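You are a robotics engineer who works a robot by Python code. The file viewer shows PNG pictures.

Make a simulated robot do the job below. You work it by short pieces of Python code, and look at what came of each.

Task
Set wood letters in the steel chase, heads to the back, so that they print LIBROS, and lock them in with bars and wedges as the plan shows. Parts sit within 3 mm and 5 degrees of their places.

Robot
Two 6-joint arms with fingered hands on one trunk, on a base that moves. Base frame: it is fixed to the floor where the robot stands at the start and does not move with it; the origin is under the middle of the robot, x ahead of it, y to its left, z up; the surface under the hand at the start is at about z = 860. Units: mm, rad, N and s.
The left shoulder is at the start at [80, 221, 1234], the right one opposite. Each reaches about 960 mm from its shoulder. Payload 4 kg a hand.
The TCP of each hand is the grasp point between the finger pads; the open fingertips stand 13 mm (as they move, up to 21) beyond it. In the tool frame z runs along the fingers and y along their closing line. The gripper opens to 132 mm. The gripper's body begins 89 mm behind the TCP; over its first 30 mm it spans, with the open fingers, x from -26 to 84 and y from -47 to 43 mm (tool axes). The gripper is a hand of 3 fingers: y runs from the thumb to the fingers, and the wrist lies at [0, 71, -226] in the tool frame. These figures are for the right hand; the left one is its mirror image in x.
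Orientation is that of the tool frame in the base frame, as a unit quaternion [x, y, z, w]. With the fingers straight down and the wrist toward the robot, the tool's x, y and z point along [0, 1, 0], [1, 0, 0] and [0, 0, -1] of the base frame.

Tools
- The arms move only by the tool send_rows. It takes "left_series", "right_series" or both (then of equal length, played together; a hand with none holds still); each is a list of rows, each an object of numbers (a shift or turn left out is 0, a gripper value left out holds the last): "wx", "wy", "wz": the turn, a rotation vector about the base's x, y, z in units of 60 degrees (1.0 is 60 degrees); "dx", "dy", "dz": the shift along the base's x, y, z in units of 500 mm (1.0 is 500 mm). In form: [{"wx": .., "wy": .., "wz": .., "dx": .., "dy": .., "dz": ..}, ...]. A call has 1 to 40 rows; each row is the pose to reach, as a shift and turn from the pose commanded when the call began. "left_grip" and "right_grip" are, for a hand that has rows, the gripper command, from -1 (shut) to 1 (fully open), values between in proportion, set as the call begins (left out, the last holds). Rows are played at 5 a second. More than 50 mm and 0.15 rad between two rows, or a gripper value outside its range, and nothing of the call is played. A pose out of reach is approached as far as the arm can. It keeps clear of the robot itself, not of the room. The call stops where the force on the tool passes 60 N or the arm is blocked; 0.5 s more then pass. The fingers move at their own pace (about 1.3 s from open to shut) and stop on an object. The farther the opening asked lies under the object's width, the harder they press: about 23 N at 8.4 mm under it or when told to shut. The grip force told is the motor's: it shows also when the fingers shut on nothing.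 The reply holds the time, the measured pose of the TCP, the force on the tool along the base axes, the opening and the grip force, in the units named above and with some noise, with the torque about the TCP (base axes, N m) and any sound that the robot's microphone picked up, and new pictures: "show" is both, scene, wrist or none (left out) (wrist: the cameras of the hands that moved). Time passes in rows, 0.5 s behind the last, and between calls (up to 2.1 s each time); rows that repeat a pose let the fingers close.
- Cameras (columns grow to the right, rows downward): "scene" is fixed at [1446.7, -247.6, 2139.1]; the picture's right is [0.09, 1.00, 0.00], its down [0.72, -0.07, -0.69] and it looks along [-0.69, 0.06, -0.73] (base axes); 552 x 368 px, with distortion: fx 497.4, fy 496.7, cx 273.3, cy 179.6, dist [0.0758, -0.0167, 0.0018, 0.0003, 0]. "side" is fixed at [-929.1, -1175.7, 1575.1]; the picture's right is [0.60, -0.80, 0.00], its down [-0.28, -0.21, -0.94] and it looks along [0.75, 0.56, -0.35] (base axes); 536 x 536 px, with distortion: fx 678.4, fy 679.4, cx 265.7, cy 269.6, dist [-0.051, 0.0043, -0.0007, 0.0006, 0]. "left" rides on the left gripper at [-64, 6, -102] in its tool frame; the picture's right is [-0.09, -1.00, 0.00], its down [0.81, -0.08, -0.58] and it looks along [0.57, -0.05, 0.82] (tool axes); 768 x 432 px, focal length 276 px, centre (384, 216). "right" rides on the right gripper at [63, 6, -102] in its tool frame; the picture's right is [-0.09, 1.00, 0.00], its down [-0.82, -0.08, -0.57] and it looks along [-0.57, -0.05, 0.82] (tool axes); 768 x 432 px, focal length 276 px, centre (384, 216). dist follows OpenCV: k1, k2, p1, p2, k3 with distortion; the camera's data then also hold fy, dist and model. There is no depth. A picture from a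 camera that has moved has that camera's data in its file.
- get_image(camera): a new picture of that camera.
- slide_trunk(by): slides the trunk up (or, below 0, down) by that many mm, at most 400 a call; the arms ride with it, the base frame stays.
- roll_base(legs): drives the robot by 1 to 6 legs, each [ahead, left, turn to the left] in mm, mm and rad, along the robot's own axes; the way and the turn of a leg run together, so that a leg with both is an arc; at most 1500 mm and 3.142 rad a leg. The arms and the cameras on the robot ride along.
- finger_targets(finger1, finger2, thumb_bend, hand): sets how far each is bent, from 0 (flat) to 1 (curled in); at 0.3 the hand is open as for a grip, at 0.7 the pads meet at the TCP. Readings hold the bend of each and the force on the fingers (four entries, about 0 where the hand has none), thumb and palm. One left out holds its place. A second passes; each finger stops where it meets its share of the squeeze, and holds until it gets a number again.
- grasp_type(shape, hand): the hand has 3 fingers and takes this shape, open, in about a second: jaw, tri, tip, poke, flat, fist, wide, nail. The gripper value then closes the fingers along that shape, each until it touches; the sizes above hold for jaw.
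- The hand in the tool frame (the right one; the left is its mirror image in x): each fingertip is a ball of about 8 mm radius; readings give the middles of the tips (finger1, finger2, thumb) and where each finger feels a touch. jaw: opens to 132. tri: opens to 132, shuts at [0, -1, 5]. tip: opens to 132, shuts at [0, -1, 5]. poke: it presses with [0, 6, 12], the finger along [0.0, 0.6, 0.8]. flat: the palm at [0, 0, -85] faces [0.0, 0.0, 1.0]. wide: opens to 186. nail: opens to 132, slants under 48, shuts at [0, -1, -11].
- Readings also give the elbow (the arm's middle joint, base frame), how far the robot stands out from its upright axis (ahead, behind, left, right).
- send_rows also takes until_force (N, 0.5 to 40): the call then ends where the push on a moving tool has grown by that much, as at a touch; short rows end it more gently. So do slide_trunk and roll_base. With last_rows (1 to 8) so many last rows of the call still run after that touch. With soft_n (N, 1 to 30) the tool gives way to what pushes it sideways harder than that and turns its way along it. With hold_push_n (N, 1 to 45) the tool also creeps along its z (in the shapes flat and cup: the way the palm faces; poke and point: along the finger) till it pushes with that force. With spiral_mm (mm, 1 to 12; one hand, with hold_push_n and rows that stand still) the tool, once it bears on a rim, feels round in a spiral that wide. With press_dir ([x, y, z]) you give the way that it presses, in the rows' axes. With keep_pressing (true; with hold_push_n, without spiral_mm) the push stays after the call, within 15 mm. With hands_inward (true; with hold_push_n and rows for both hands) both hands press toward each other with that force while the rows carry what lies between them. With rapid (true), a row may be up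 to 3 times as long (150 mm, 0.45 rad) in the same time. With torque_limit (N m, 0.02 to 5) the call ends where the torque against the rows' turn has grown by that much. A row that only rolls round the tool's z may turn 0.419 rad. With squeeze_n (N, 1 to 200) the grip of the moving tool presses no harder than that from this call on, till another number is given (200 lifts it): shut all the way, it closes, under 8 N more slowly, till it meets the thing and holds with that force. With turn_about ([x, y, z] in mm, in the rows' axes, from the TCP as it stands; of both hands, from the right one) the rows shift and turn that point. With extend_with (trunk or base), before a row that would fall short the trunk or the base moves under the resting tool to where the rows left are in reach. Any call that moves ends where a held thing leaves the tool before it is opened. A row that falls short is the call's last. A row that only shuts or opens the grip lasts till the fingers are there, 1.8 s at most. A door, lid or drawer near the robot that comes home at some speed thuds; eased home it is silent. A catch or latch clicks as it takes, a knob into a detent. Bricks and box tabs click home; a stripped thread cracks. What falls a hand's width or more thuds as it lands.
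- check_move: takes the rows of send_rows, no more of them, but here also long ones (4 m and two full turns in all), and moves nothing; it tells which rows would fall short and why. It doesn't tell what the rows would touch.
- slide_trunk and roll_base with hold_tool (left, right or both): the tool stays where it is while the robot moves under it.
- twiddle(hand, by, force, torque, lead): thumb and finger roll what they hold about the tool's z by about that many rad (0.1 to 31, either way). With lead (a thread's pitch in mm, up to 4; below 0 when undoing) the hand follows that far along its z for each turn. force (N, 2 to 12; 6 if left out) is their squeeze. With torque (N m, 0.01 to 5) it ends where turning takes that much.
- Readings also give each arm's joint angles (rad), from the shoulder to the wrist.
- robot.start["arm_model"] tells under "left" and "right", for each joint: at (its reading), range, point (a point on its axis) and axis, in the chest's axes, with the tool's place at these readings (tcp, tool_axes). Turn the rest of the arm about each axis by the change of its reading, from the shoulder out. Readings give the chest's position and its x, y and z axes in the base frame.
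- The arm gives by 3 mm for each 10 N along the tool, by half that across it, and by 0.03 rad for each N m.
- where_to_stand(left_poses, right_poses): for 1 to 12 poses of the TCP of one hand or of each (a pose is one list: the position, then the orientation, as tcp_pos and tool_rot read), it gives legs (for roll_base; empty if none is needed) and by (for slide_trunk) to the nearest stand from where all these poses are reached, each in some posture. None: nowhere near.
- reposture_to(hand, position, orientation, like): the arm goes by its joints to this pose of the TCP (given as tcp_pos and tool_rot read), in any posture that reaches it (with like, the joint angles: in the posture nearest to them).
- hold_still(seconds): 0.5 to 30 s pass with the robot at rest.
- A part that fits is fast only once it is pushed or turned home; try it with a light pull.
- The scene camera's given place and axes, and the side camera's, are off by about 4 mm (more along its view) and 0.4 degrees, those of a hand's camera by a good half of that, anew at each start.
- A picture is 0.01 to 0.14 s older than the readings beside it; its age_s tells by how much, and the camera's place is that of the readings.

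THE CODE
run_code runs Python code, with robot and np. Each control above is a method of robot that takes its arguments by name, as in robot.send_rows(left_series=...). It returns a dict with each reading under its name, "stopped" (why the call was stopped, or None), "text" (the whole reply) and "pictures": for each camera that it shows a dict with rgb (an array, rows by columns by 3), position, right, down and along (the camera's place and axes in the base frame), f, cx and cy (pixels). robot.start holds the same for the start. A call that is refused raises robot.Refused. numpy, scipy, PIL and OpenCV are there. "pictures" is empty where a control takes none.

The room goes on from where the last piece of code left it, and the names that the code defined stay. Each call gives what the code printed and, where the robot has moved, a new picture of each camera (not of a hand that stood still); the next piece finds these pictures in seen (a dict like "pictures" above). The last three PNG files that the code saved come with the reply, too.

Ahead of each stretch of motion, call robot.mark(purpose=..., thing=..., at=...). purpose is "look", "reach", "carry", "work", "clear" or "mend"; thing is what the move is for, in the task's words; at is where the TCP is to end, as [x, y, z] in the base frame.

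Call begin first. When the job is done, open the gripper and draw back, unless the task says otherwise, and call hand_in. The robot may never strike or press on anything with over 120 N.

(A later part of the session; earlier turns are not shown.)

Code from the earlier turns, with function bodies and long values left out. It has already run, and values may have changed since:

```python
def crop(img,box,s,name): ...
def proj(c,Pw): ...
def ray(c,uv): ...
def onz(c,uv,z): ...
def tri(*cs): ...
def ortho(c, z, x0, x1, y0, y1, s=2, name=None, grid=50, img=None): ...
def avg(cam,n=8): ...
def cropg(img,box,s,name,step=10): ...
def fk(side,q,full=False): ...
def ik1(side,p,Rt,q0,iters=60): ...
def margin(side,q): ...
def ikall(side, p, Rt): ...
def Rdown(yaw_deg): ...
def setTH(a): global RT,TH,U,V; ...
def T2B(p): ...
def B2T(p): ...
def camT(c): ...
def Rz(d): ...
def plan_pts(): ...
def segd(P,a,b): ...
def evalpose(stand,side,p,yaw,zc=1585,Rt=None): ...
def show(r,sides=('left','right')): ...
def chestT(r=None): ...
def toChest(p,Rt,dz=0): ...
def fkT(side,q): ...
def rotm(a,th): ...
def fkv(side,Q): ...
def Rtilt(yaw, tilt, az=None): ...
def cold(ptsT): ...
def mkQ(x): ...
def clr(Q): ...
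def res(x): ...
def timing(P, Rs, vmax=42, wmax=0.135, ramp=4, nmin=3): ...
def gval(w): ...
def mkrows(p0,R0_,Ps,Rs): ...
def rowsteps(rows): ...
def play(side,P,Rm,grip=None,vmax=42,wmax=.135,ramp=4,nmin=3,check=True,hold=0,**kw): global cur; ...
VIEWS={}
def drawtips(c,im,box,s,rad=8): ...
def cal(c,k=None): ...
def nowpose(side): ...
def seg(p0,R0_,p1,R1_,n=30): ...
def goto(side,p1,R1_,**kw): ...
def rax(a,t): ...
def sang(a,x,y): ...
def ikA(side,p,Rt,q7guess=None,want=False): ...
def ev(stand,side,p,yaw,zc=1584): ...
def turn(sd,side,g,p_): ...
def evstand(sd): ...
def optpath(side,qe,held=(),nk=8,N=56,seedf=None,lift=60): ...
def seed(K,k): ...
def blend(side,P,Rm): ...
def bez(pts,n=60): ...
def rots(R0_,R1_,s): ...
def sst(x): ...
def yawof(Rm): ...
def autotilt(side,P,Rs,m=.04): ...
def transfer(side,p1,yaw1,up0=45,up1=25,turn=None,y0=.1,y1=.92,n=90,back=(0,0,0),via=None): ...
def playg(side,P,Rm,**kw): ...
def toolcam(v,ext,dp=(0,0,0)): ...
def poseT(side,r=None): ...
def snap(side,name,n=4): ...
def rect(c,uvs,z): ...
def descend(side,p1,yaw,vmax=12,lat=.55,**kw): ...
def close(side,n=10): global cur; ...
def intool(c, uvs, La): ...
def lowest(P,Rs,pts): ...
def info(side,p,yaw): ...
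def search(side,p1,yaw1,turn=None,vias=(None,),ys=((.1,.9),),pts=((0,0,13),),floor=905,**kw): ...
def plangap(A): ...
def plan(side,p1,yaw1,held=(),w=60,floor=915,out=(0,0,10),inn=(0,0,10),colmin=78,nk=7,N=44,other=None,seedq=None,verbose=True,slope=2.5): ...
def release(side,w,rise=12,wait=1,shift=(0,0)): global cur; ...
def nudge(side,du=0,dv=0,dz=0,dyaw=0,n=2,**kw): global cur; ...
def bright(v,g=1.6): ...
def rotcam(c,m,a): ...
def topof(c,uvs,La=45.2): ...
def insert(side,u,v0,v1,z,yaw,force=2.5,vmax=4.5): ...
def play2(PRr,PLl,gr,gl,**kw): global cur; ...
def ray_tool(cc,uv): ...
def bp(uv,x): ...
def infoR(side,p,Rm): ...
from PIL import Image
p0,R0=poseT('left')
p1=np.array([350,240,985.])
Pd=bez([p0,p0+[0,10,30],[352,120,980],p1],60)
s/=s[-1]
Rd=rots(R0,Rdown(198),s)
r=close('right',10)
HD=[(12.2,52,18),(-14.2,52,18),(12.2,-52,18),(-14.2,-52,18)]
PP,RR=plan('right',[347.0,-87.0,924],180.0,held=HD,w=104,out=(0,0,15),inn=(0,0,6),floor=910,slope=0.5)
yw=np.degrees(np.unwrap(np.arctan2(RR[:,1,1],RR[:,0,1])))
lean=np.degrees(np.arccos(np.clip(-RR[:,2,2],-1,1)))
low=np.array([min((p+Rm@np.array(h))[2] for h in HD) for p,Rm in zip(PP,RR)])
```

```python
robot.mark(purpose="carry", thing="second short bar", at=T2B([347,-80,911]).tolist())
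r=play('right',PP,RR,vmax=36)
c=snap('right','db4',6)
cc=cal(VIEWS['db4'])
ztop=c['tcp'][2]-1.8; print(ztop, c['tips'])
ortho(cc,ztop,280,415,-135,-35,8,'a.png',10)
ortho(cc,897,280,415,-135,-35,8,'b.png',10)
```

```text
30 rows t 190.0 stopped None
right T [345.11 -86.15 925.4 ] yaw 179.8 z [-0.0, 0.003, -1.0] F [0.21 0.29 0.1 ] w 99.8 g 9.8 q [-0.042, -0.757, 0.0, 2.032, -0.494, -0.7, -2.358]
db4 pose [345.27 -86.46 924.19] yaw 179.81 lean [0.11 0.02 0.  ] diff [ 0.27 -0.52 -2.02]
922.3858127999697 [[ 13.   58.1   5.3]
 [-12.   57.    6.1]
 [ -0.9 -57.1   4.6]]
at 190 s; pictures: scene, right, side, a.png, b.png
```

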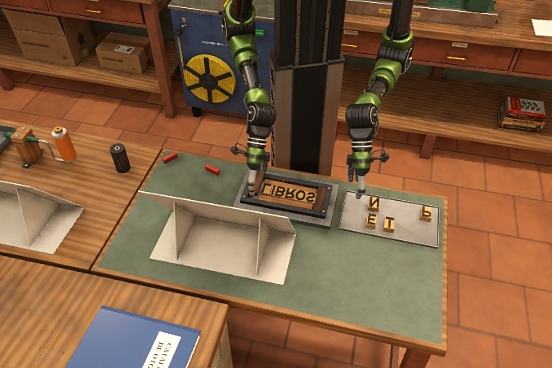

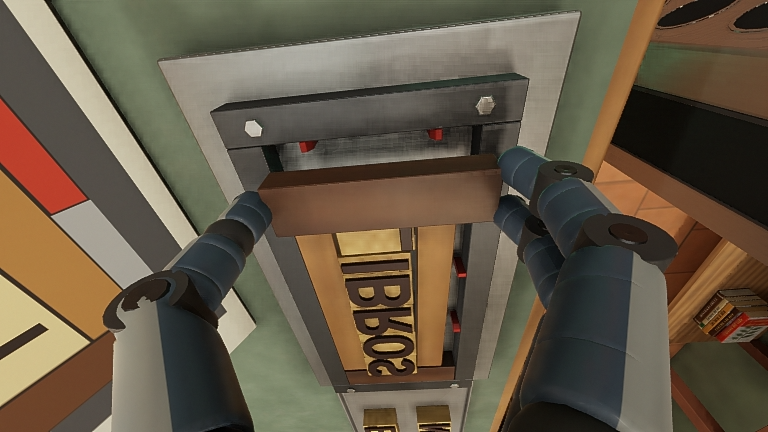

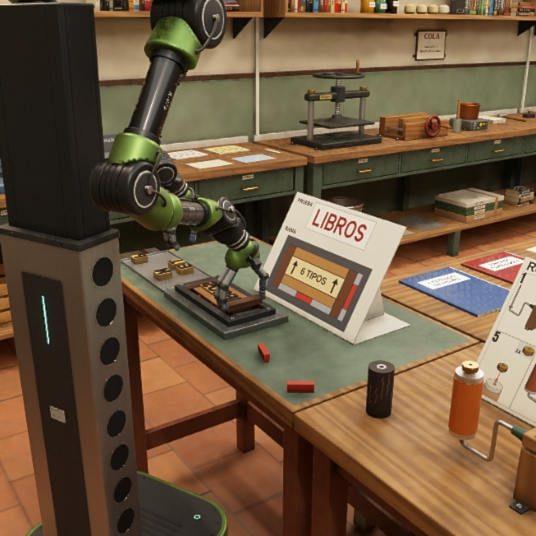

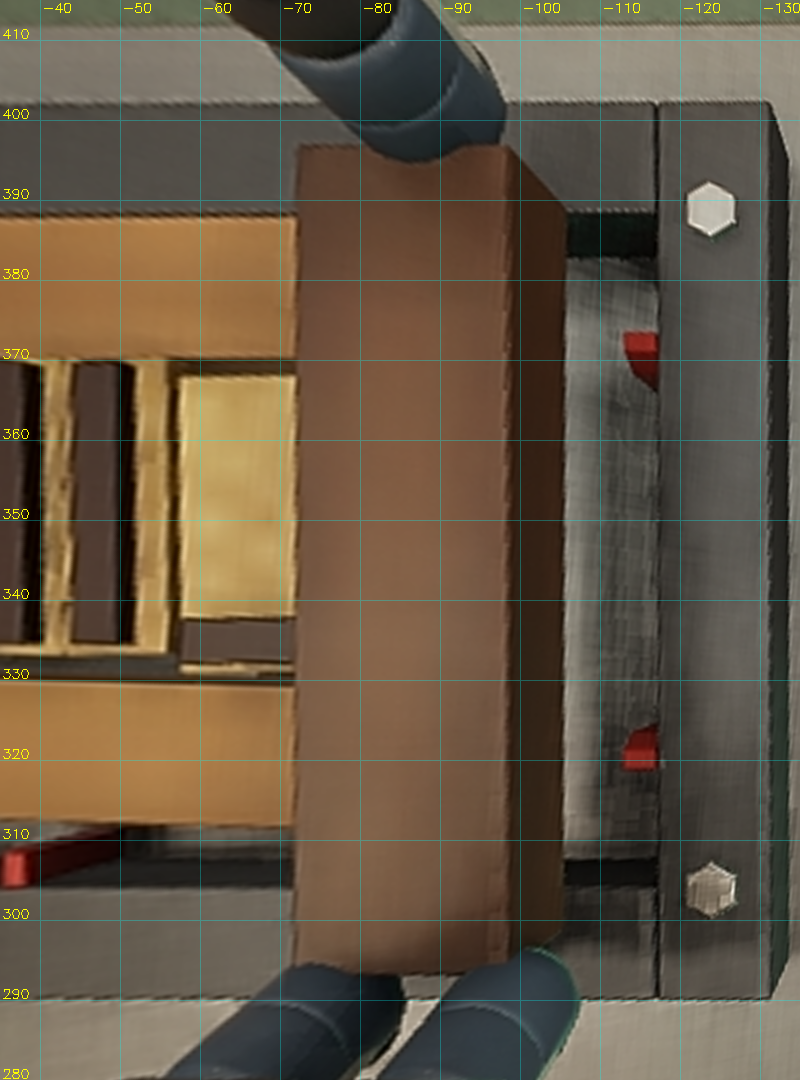

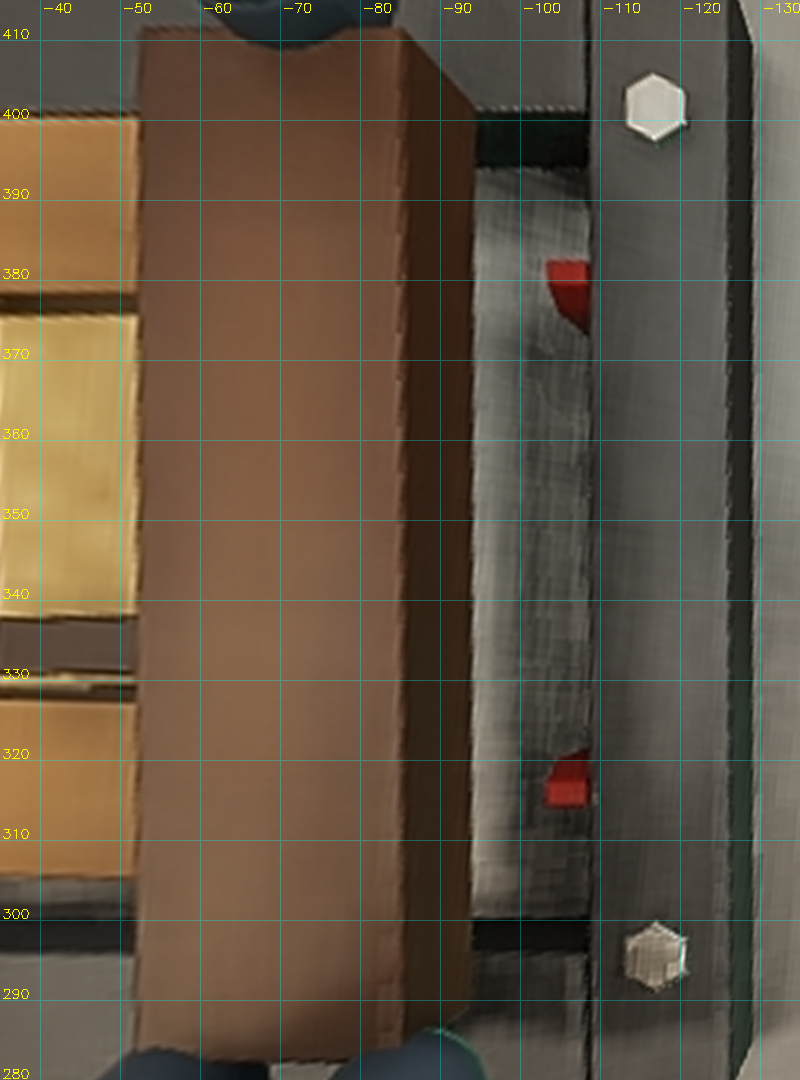

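```python
r=goto('right',[348.6,-86.8,917.8],Rdown(180.15),vmax=5,wmax=.06,ramp=2,until_force=3)
c=snap('right','db5',6)
cc=cal(VIEWS['db5'])
ztop=c['tcp'][2]-1.8; print(ztop, c['tips'])
ortho(cc,ztop,280,415,-135,-35,8,'a.png',10)
ortho(cc,897,280,415,-135,-35,8,'b.png',10)
```

```text
3 rows t 190.9 stopped None
right T [349.88 -86.99 918.  ] yaw 179.8 z [-0.0, 0.003, -1.0] F [-0.21  0.88  0.2 ] w 99.8 g 10.5 q [-0.016, -0.742, 0.0, 2.009, -0.478, -0.681, -2.388]
db5 pose [349.36 -86.49 917.74] yaw 179.77 lean [0.1  0.01 0.  ] diff [-0.86  0.83 -0.43]
915.9437564762823 [[ 13.   58.1   5.3]
 [-12.   57.    6.1]
 [ -0.9 -57.1   4.6]]
at 191 s; pictures: scene, right, side, a.png, b.png
```

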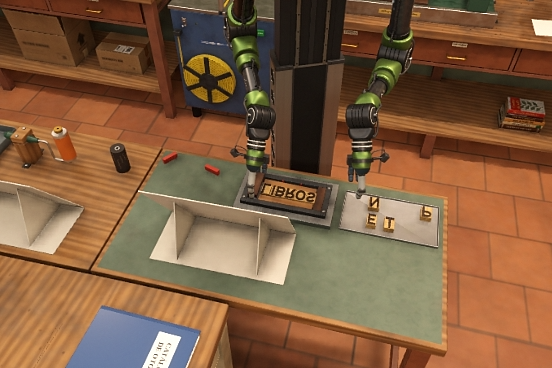

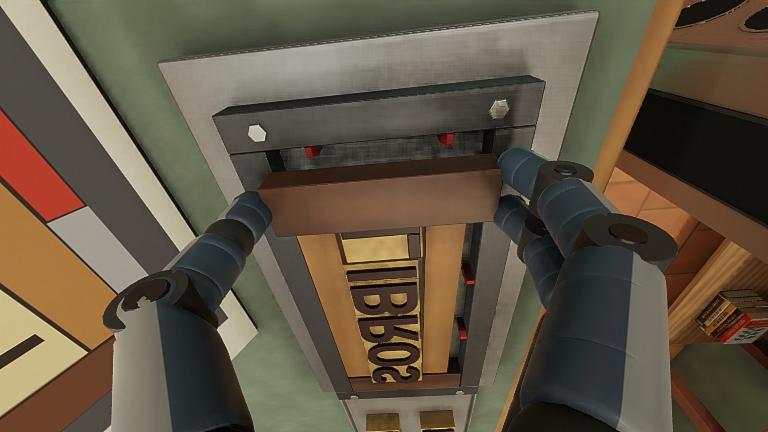

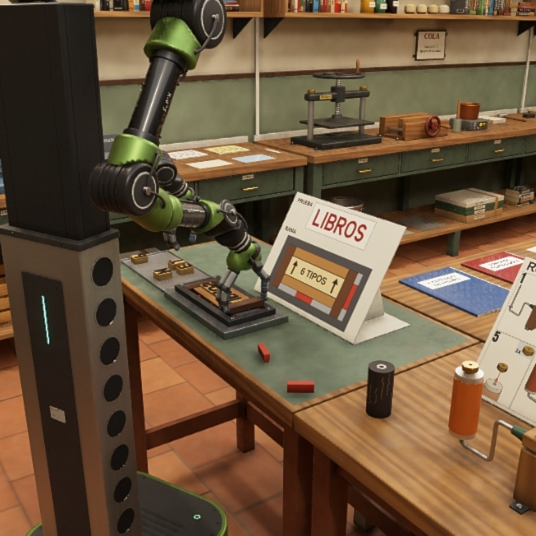

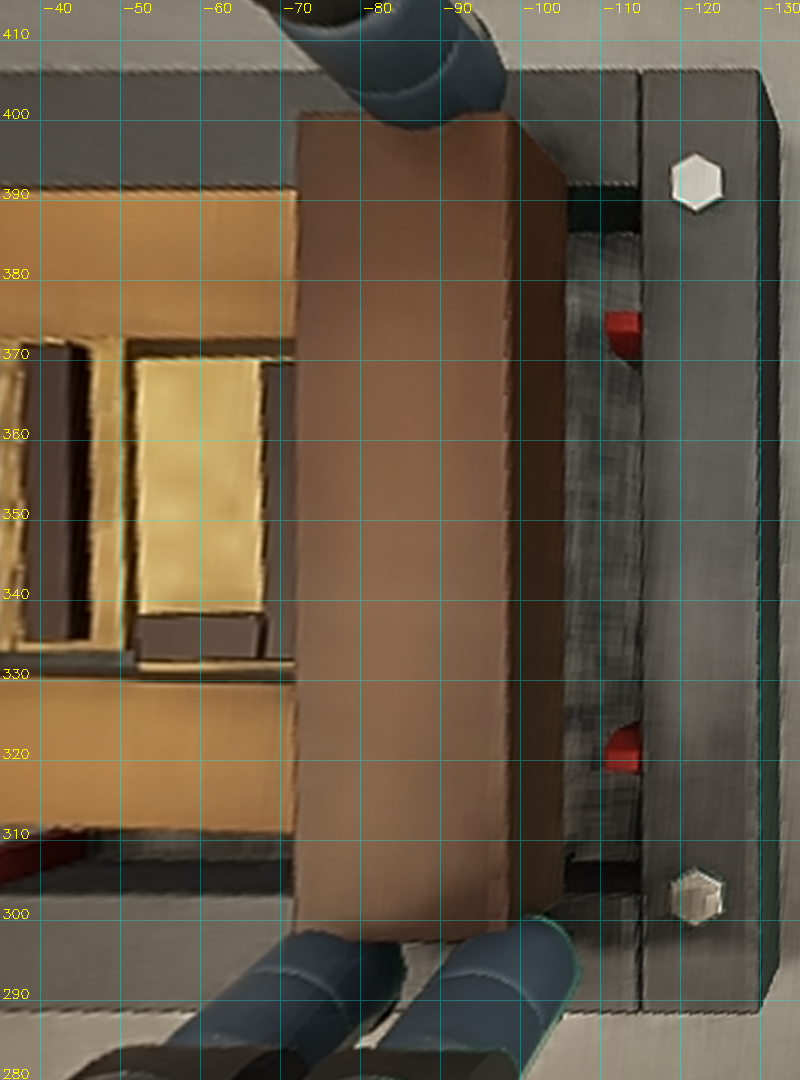

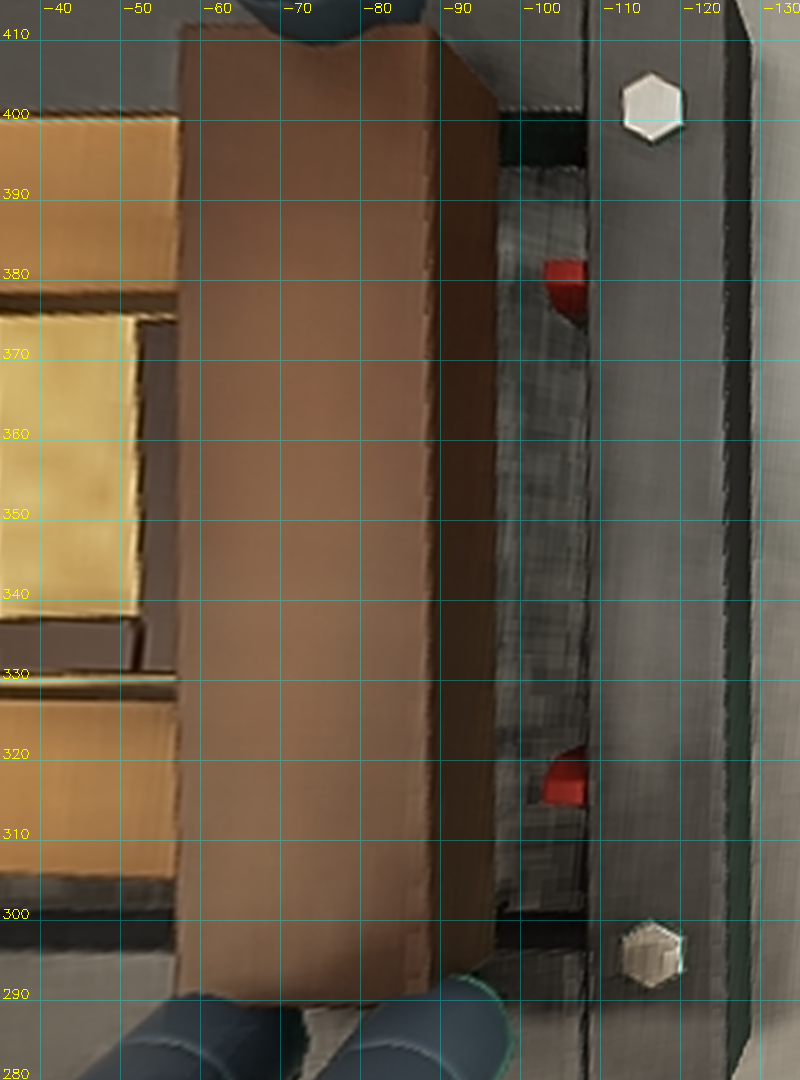

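```python
p0,R0=nowpose('right') if True else poseT('right')
print(p0)
def relrows(pts,dyaw=0):
    rows=[]
    for i,d in enumerate(pts):
        b=RT@np.array(d,float) if np.allclose(RT@np.array([1,0,0.]),T2B([1,0,0])-T2B([0,0,0])) else RT.T@np.array(d,float)
        row={'dx':b[0]/500,'dy':b[1]/500,'dz':b[2]/500}
        if dyaw: row['wz']=dyaw/60*min(1,(i+1)/2)
        rows.append({k:float(v) for k,v in row.items()})
    return rows
rows=relrows([(-0.9,-0.2,-0.8),(-0.9,-0.3,-2.2),(-0.9,-0.3,-4.2),(-0.9,-0.3,-6.2)],dyaw=0.4)
cur=robot.send_rows(right_series=rows,until_force=2.0); show(cur,('right',))
c=snap('right','db6',6)
cc=cal(VIEWS['db6'])
ztop=c['tcp'][2]-1.8; print(ztop, c['tips'], cur['right_finger forces'])
ortho(cc,ztop,280,415,-135,-35,8,'a.png',10)
ortho(cc,897,280,415,-135,-35,8,'b.png',10)
```

```text
[349.36 -86.49 917.74]
t 192.5 stopped stopped in row 4 (right hand): the force on the tool changed by as much as was asked; the commanded pose now lies on the row's line, as far along as the tool got
right T [348.37 -88.7  913.5 ] yaw -179.6 z [-0.002, 0.001, -1.0] F [-1.1 -0.5 -1. ] w 99.3 g 10.2 q [-0.005, -0.74, 0.0, 1.995, -0.469, -0.661, -2.405]
db6 pose [348.12 -88.09 913.74] yaw -179.69 lean [0.08 0.07 0.  ] diff [-0.41  1.01  0.39]
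911.9358275758734 [[ 13.   58.1   5.3]
 [-12.   57.    6.1]
 [ -0.9 -57.1   4.6]] [5.1, 5.2, 0.0, 0.0, 10.2, 0.0]
at 193 s; pictures: scene, right, side, a.png, b.png
```

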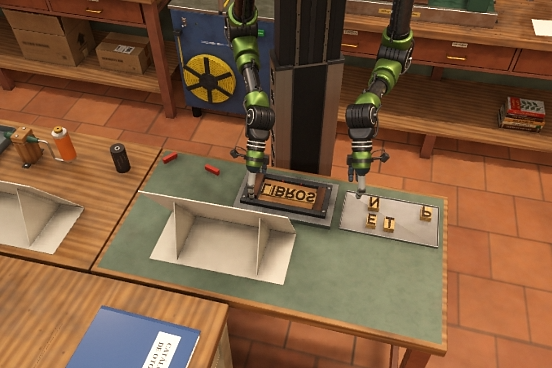

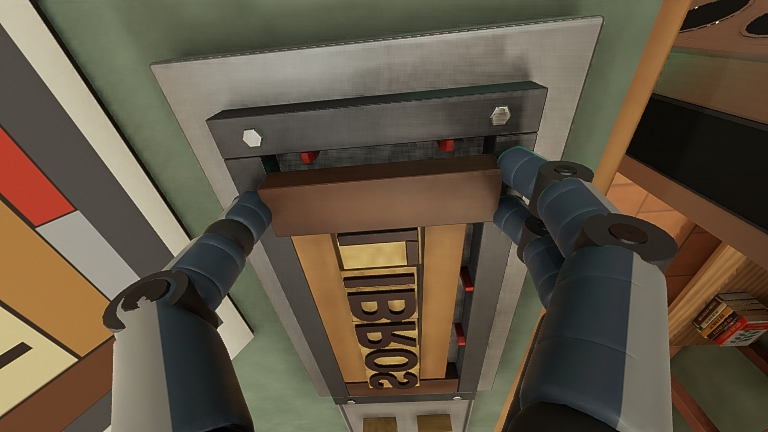

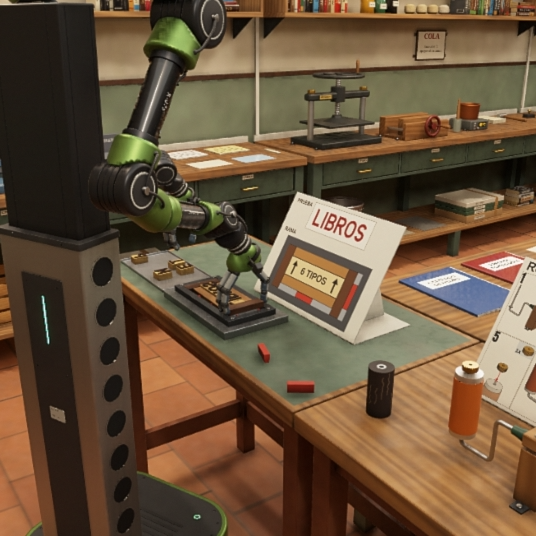

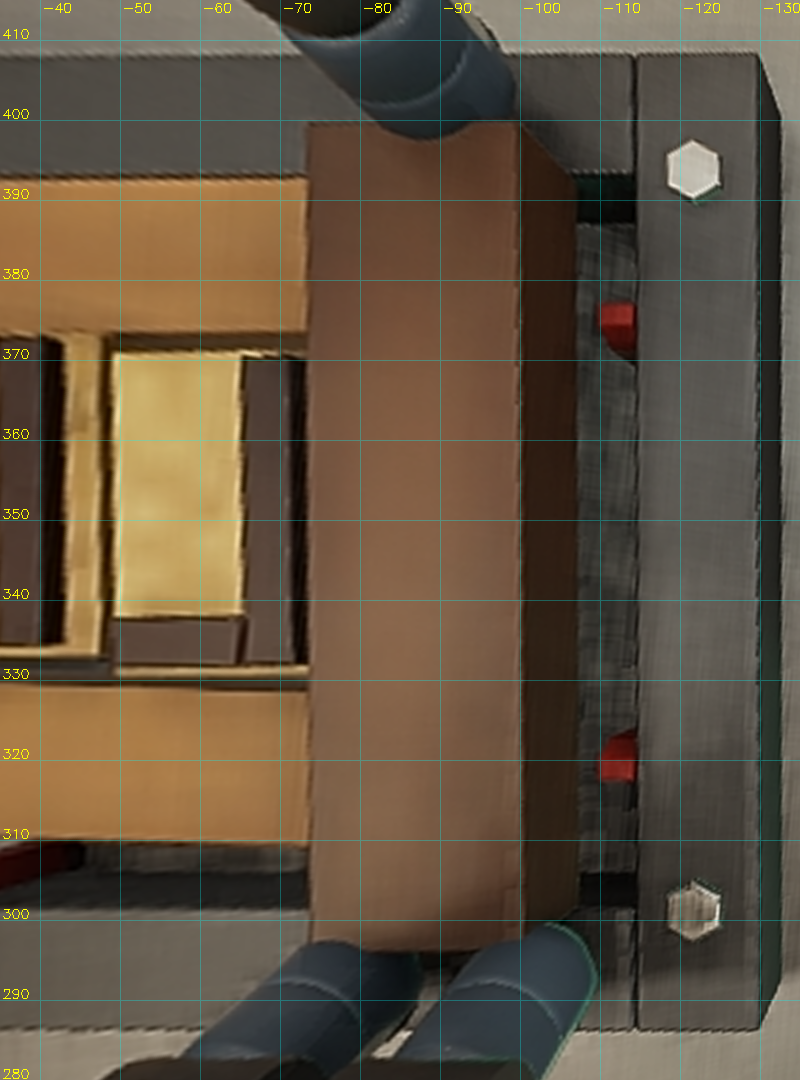

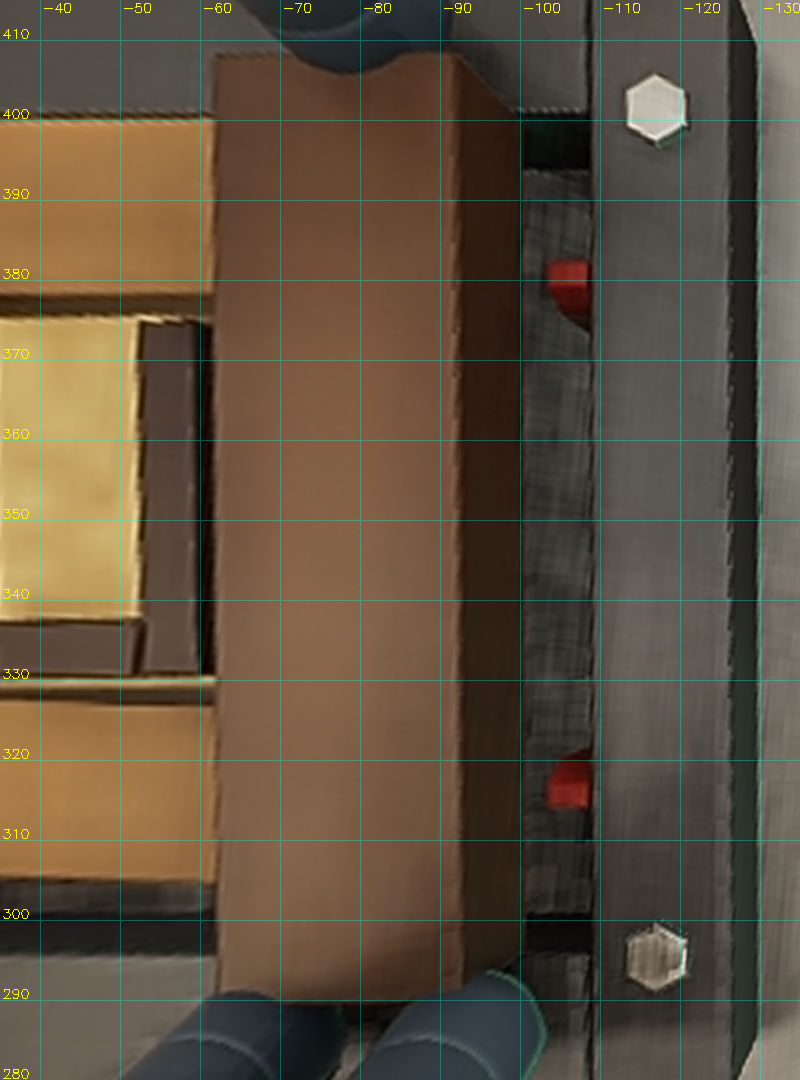

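```python
rows=relrows([(0.3,0.3,-1.2),(0.3,2.5,-1.7),(0.3,5.0,-1.7),(0.3,7.5,-1.7),(0.3,9.5,-1.7),(0.3,11.5,-1.7)])
cur=robot.send_rows(right_series=rows,until_force=3.5); show(cur,('right',))
c=snap('right','db7',6)
cc=cal(VIEWS['db7'])
ztop=c['tcp'][2]-1.8; print(ztop, c['tips'], cur['right_finger forces'], cur.get('right_touch'))
ortho(cc,ztop,280,415,-135,-35,8,'a.png',10)
ortho(cc,897,280,415,-135,150,4,'b.png',10)
```

```text
t 194.4 stopped stopped in row 6 (right hand): the force on the tool changed by as much as was asked; the commanded pose now lies on the row's line, as far along as the tool got
right T [349.23 -80.74 911.4 ] yaw -179.6 z [-0.003, -0.0, -1.0] F [ 0.51 -1.41  0.  ] w 99.4 g 10.1 q [-0.079, -0.728, 0.0, 1.981, -0.525, -0.695, -2.307]
db7 pose [348.61 -80.58 910.99] yaw -179.67 lean [-0.    0.12  0.  ] diff [-1.03  0.27 -0.69]
909.1853686230647 [[ 13.   58.1   5.3]
 [-12.   57.    6.1]
 [ -0.9 -57.1   4.6]] [5.0, 5.1, 0.0, 0.0, 10.6, 0.1] [[10.5, 52.4, 5.4], [-12.4, 53.8, 6.6], [-0.1, -51.1, 3.1]]
at 194 s; pictures: scene, right, side, a.png, b.png
```

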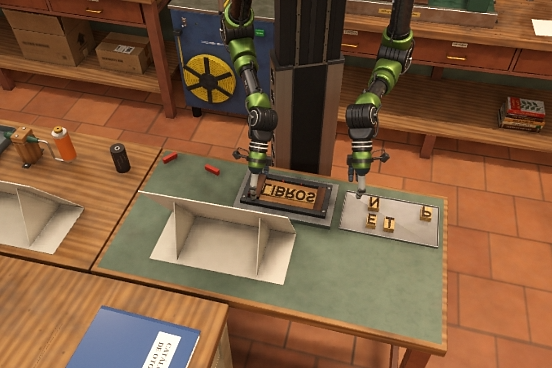

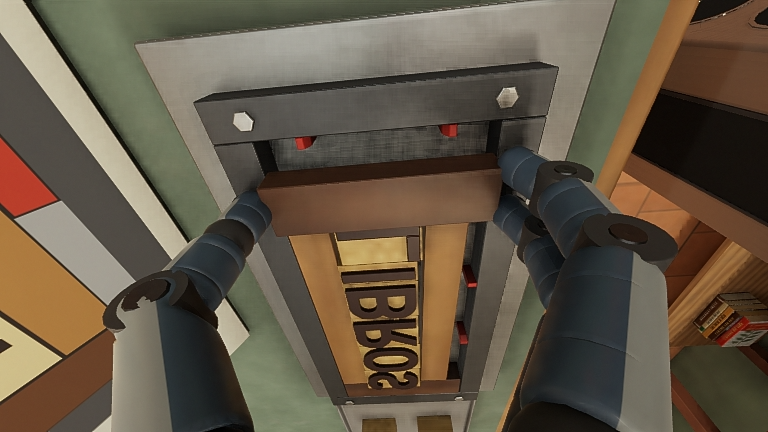

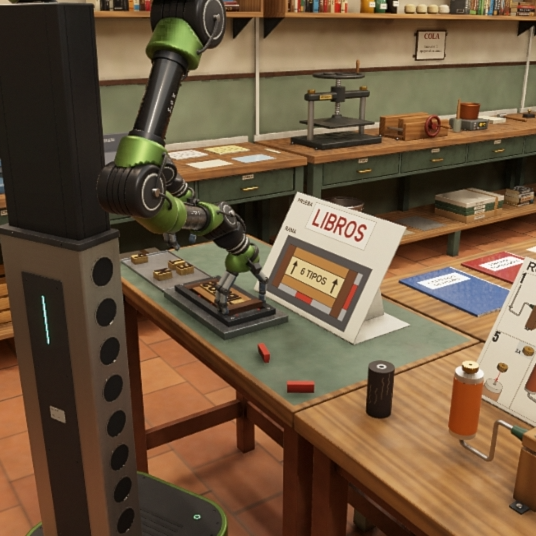

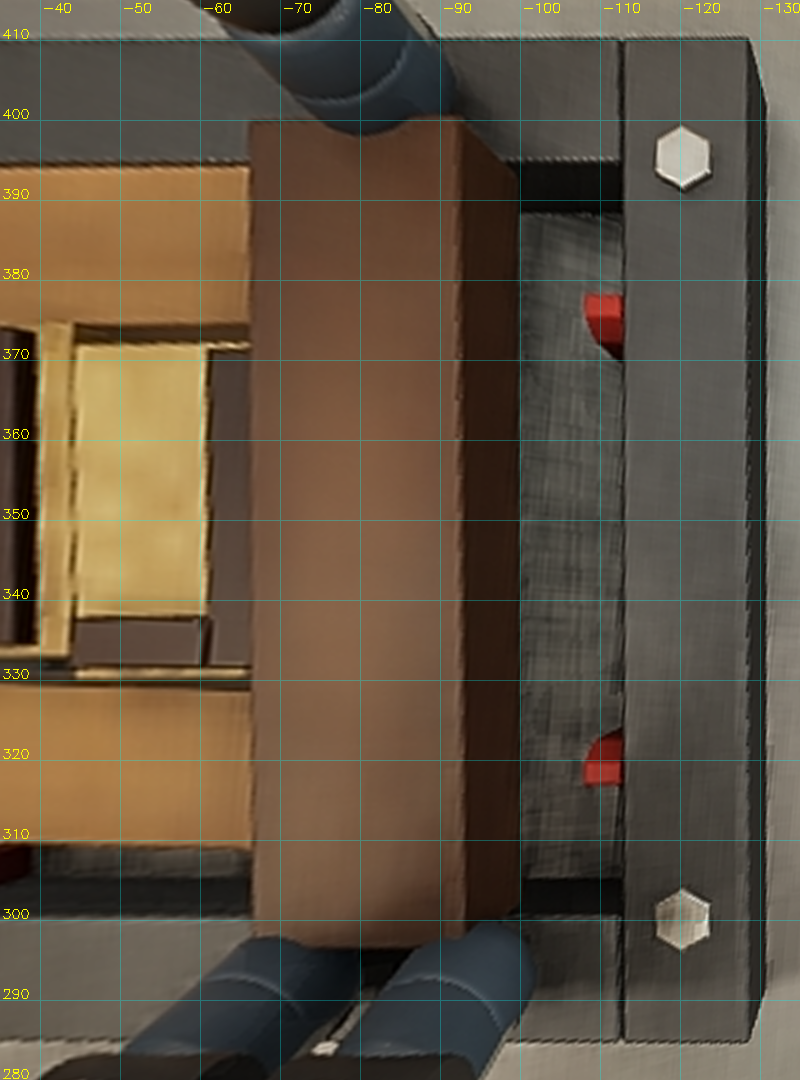

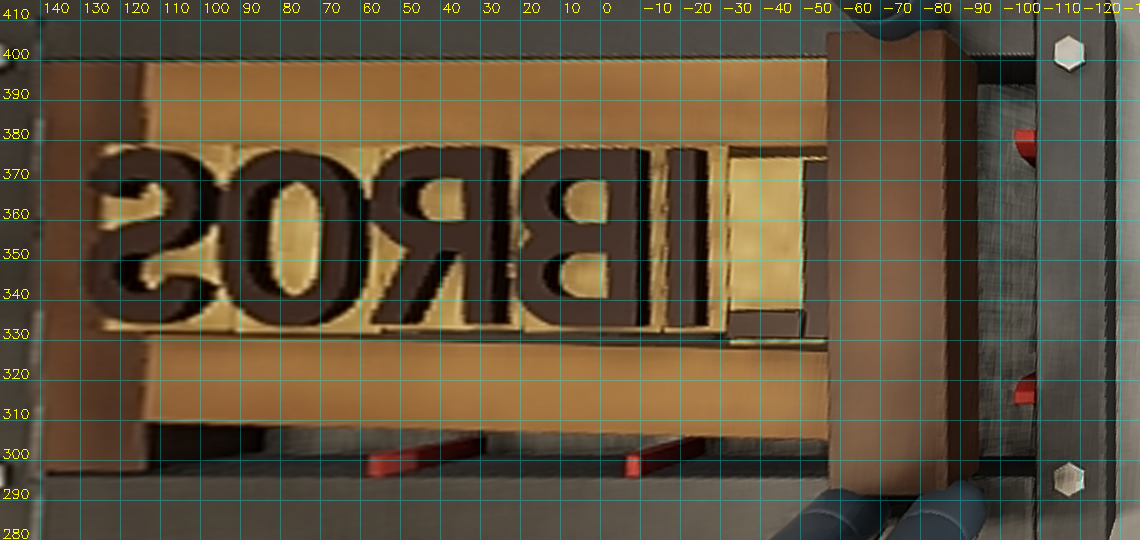

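```python
robot.mark(purpose="clear", thing="second short bar", at=T2B([349,-80.6,926]).tolist())
r=release('right',111,rise=15)
c=snap('right','db8',6)
cc=cal(VIEWS['db8'])
ortho(cc,897,280,415,-135,-35,8,'a.png',10)
ortho(cc,897,280,415,-135,150,4,'b.png',10)
```

```text
t 196.3 stopped None
right T [347.13 -79.05 927.7 ] yaw -179.6 z [-0.0, 0.003, -1.0] F [ 0.21 -0.88 -0.1 ] w 112.1 g 0.0 q [-0.087, -0.744, 0.0, 2.037, -0.508, -0.731, -2.325]
db8 pose [347.53 -79.08 927.3 ] yaw -179.67 lean [0.09 0.04 0.  ] diff [ 0.67 -0.06 -0.66]
at 196 s; pictures: scene, right, side, a.png, b.png
```

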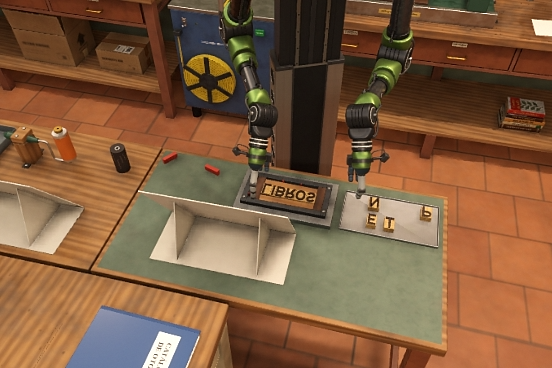

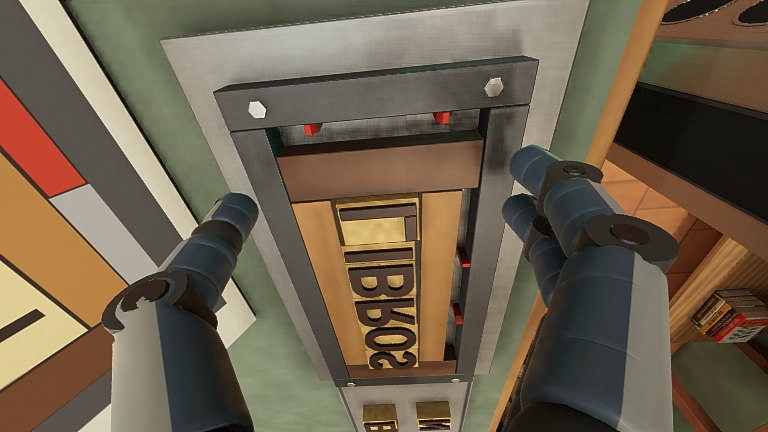

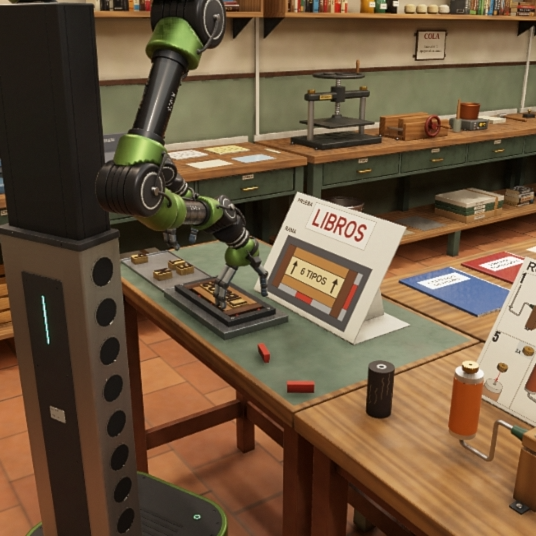

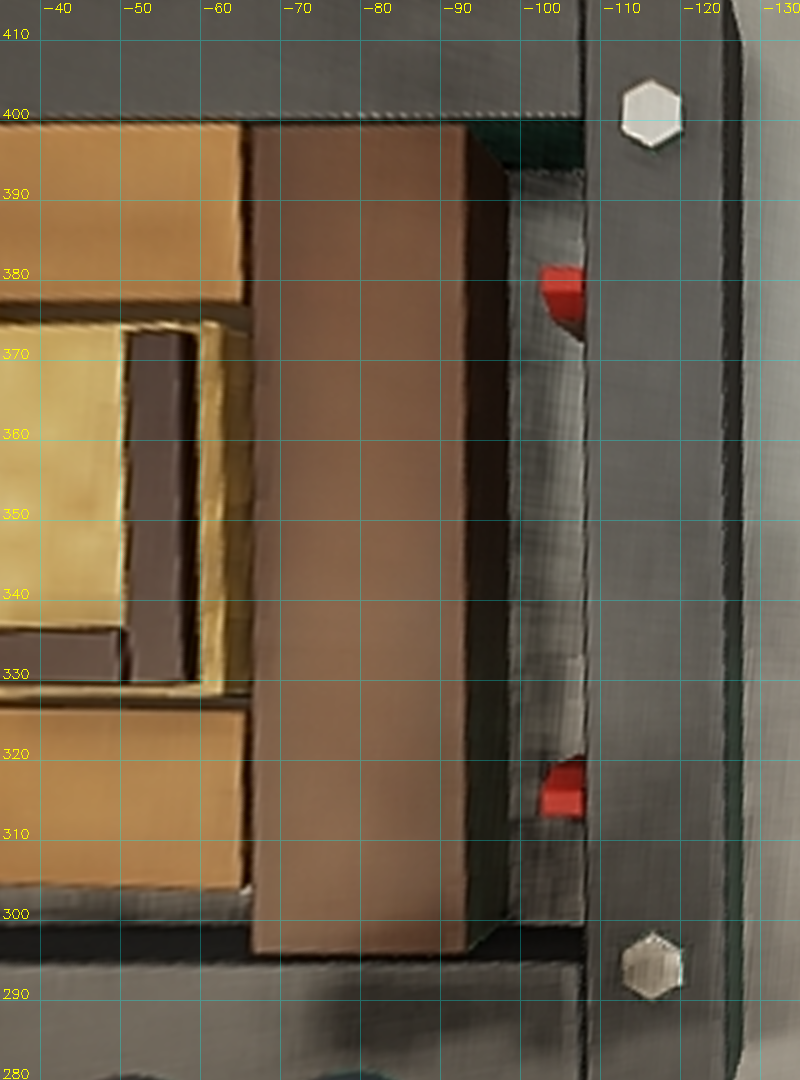

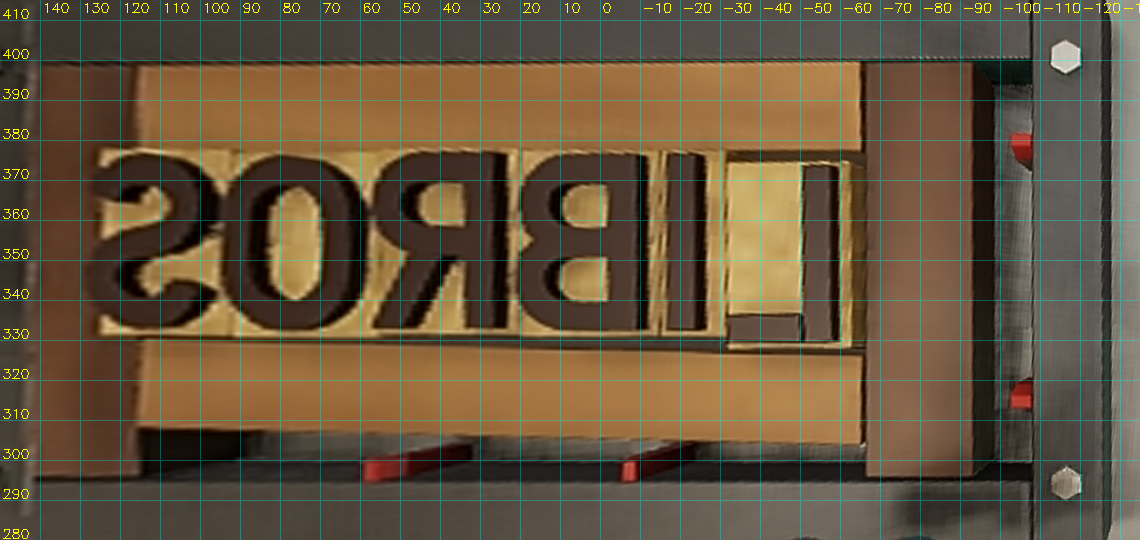

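```python
ims=[]
for k,box in (('L2',(255,305,345,432)),('L3',(255,305,345,432)),('B2',(655,235,768,330)),('B3',(675,260,768,360))):
    im=VIEWS[k]['rgb']; cropg(np.clip(im*1.2,0,255).astype(np.uint8),box,7,'t.png',10); ims.append(Image.open('t.png').convert('RGB').copy())
W=Image.new('RGB',(ims[0].width*2,ims[0].height)); W.paste(ims[0],(0,0)); W.paste(ims[1],(ims[0].width,0)); W.save('a.png')
W=Image.new('RGB',(ims[2].width+ims[3].width,max(ims[2].height,ims[3].height))); W.paste(ims[2],(0,0)); W.paste(ims[3],(ims[2].width,0)); W.save('b.png')
im=avg('side',8); im=im['rgb'] if isinstance(im,dict) else im
crop(np.clip(im,0,255).astype(np.uint8),(240,185,420,405),5,'c.png')
```

```text
at 196 s; pictures: a.png, b.png, c.png
```

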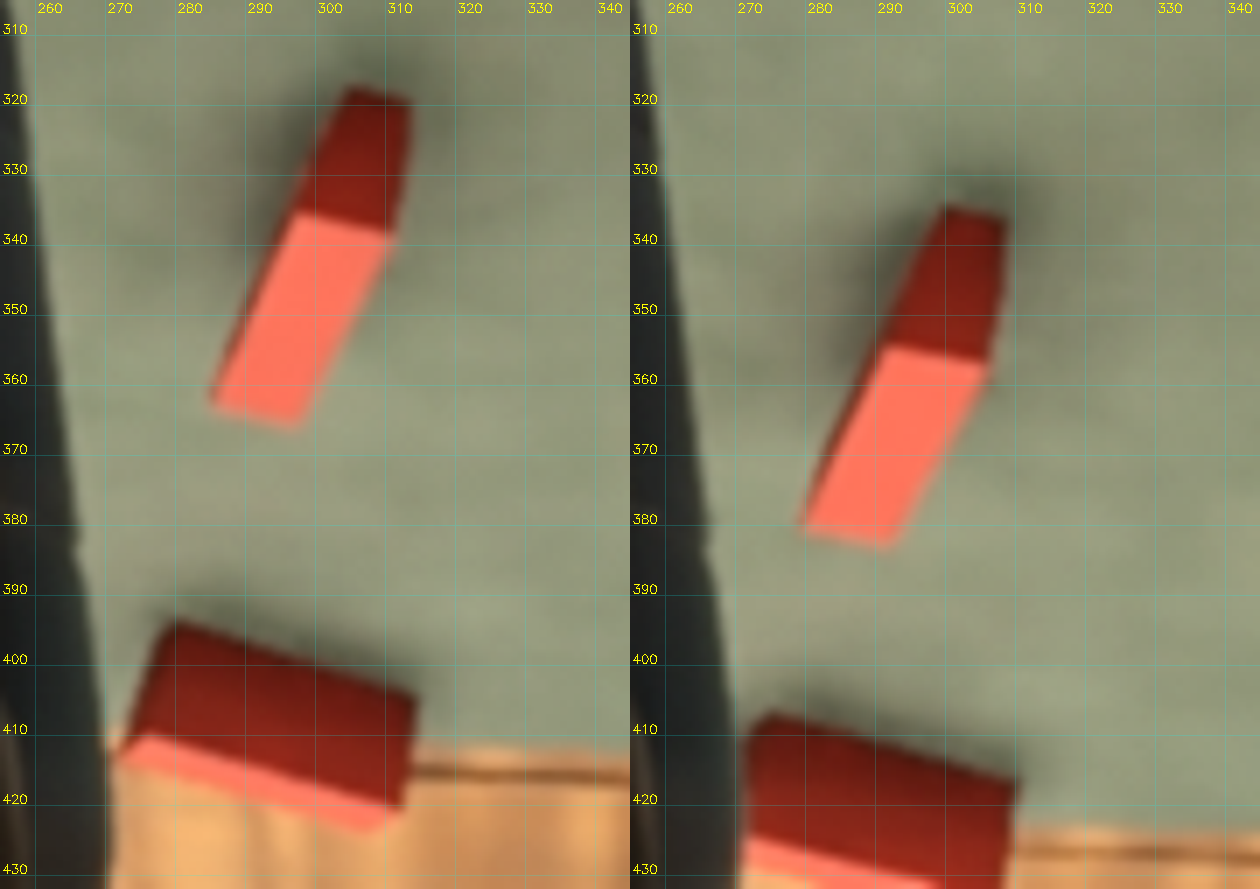

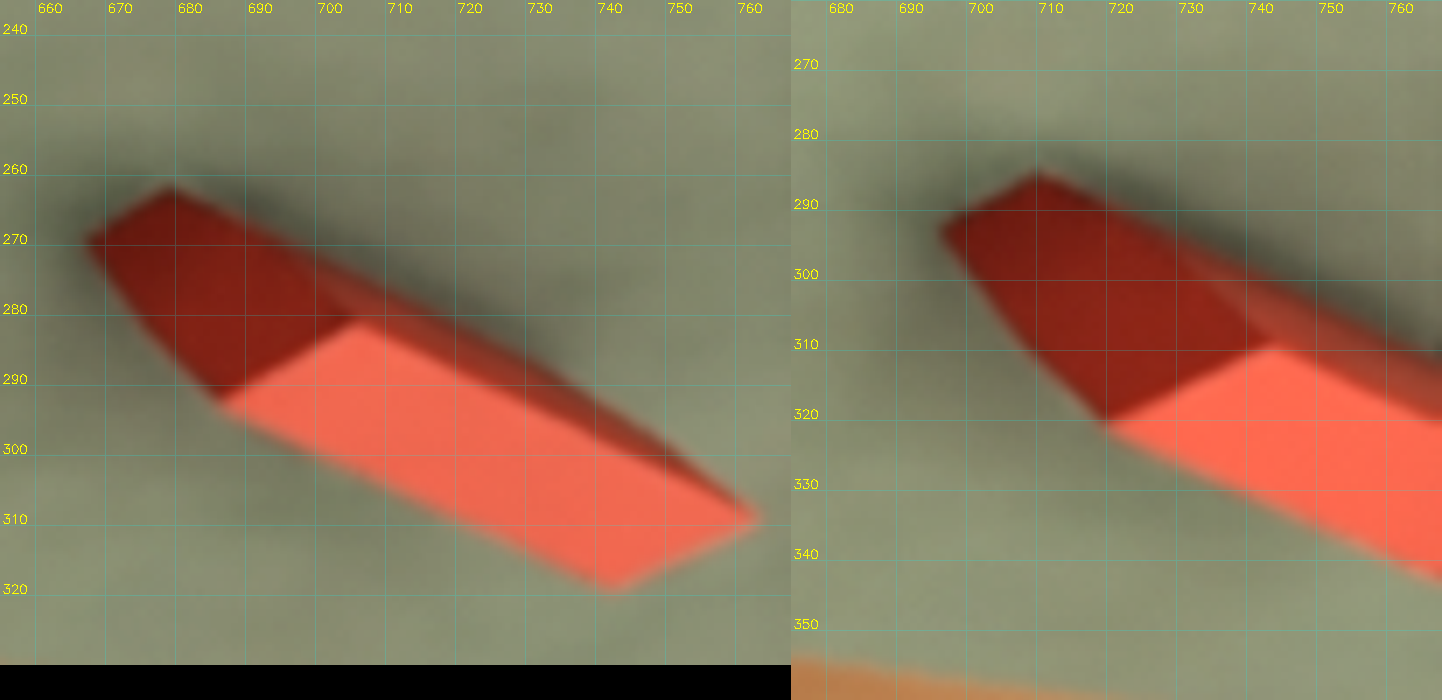

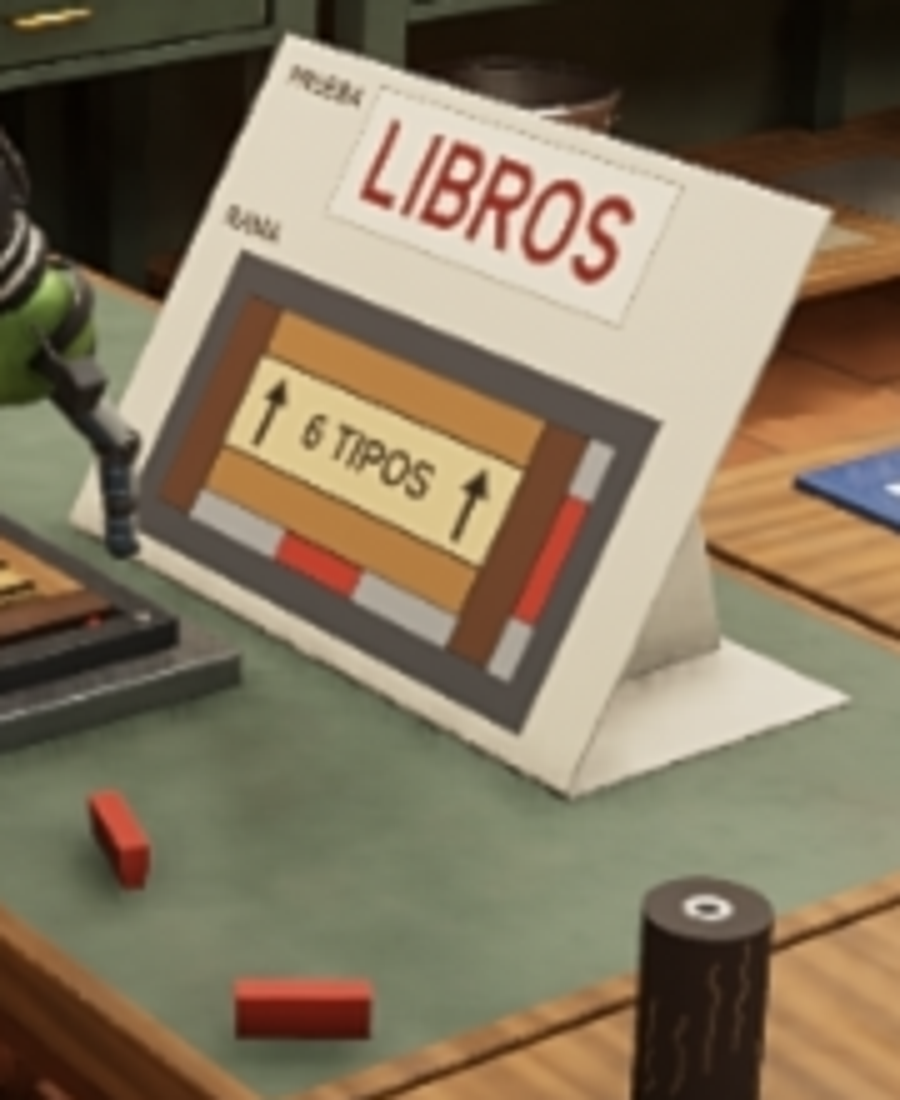

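```python
cB=cal(VIEWS['B2']); cL=cal(VIEWS['L2']); cB3=cal(VIEWS['B3']); cL3=cal(VIEWS['L3'])
def hz(c,uv,z): return np.round(onz(c,uv,z),1)
print('foot B2',hz(cB,(666.5,269),860.5),hz(cB,(678.5,260.8),860.5))
print('foot L2',hz(cL,(304,316.8),860.5),hz(cL,(313.5,318.8),860.5))
for z in (881,883,885,887):
    a=[hz(cB,uv,z) for uv in ((685.5,292.2),(705.5,280.2),(763.5,308.5),(742,319.2))]
    b=[hz(cL,uv,z) for uv in ((296.5,334.5),(310.8,337.8),(297,365.8),(284.5,362.5))]
    for nm,q in (('B',a),('L',b)):
        q=np.array(q); print(z,nm,q[:,:2].tolist(),'w',np.round(np.linalg.norm(q[0]-q[1]),1),np.round(np.linalg.norm(q[2]-q[3]),1),'l',np.round(np.linalg.norm(q[1]-q[2]),1), 'c',q.mean(0)[:2].round(1))
for z in (881,884):
    print('W2',z,[hz(cL,uv,z) for uv in ((275.5,409.5),(312,420.5),(307,423.7),(271.5,413))])
print('W2 foot',hz(cL,(279.5,393),860.5),hz(cL,(314.3,404),860.5))
```

```text
foot B2 [ 289.6 -243.4  860.5] [ 298.6 -246.   860.5]
foot L2 [ 288.8 -243.1  860.5] [ 298.2 -245.5  860.5]
881 B [[287.5, -242.9], [300.5, -246.8], [282.6, -300.0], [269.2, -296.2]] w 13.6 13.9 l 56.1 c [ 285.  -271.5]
881 L [[286.9, -241.4], [300.1, -245.6], [282.1, -300.8], [269.5, -295.3]] w 13.9 13.7 l 58.1 c [ 284.6 -270.8]
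883 B [[289.2, -240.0], [302.1, -243.9], [284.4, -296.4], [271.2, -292.7]] w 13.5 13.7 l 55.4 c [ 286.7 -268.2]
883 L [[287.7, -238.1], [300.7, -242.2], [283.0, -296.6], [270.6, -291.2]] w 13.6 13.5 l 57.2 c [ 285.5 -267. ]
885 B [[291.0, -237.2], [303.7, -241.0], [286.3, -292.8], [273.3, -289.1]] w 13.3 13.5 l 54.6 c [ 288.6 -265. ]
885 L [[288.6, -234.8], [301.4, -238.8], [283.9, -292.5], [271.6, -287.1]] w 13.4 13.4 l 56.5 c [ 286.4 -263.3]
887 B [[292.8, -234.4], [305.3, -238.2], [288.1, -289.2], [275.3, -285.6]] w 13.1 13.3 l 53.8 c [ 290.4 -261.8]
887 L [[289.4, -231.4], [302.0, -235.4], [284.8, -288.4], [272.7, -283.1]] w 13.2 13.2 l 55.7 c [ 287.2 -259.6]
W2 881 [array([ 243.8, -418.2,  881. ]), array([ 289.3, -449.5,  881. ]), array([ 281.6, -461.9,  881. ]), array([ 236.9, -430.3,  881. ])]
W2 884 [array([ 245.9, -409.7,  884. ]), array([ 290.5, -440.3,  884. ]), array([ 283. , -452.5,  884. ]), array([ 239.2, -421.5,  884. ])]
W2 foot [ 242.2 -420.6  860.5] [ 288.  -450.7  860.5]
at 196 s; pictures: none, as the robot has not moved
```

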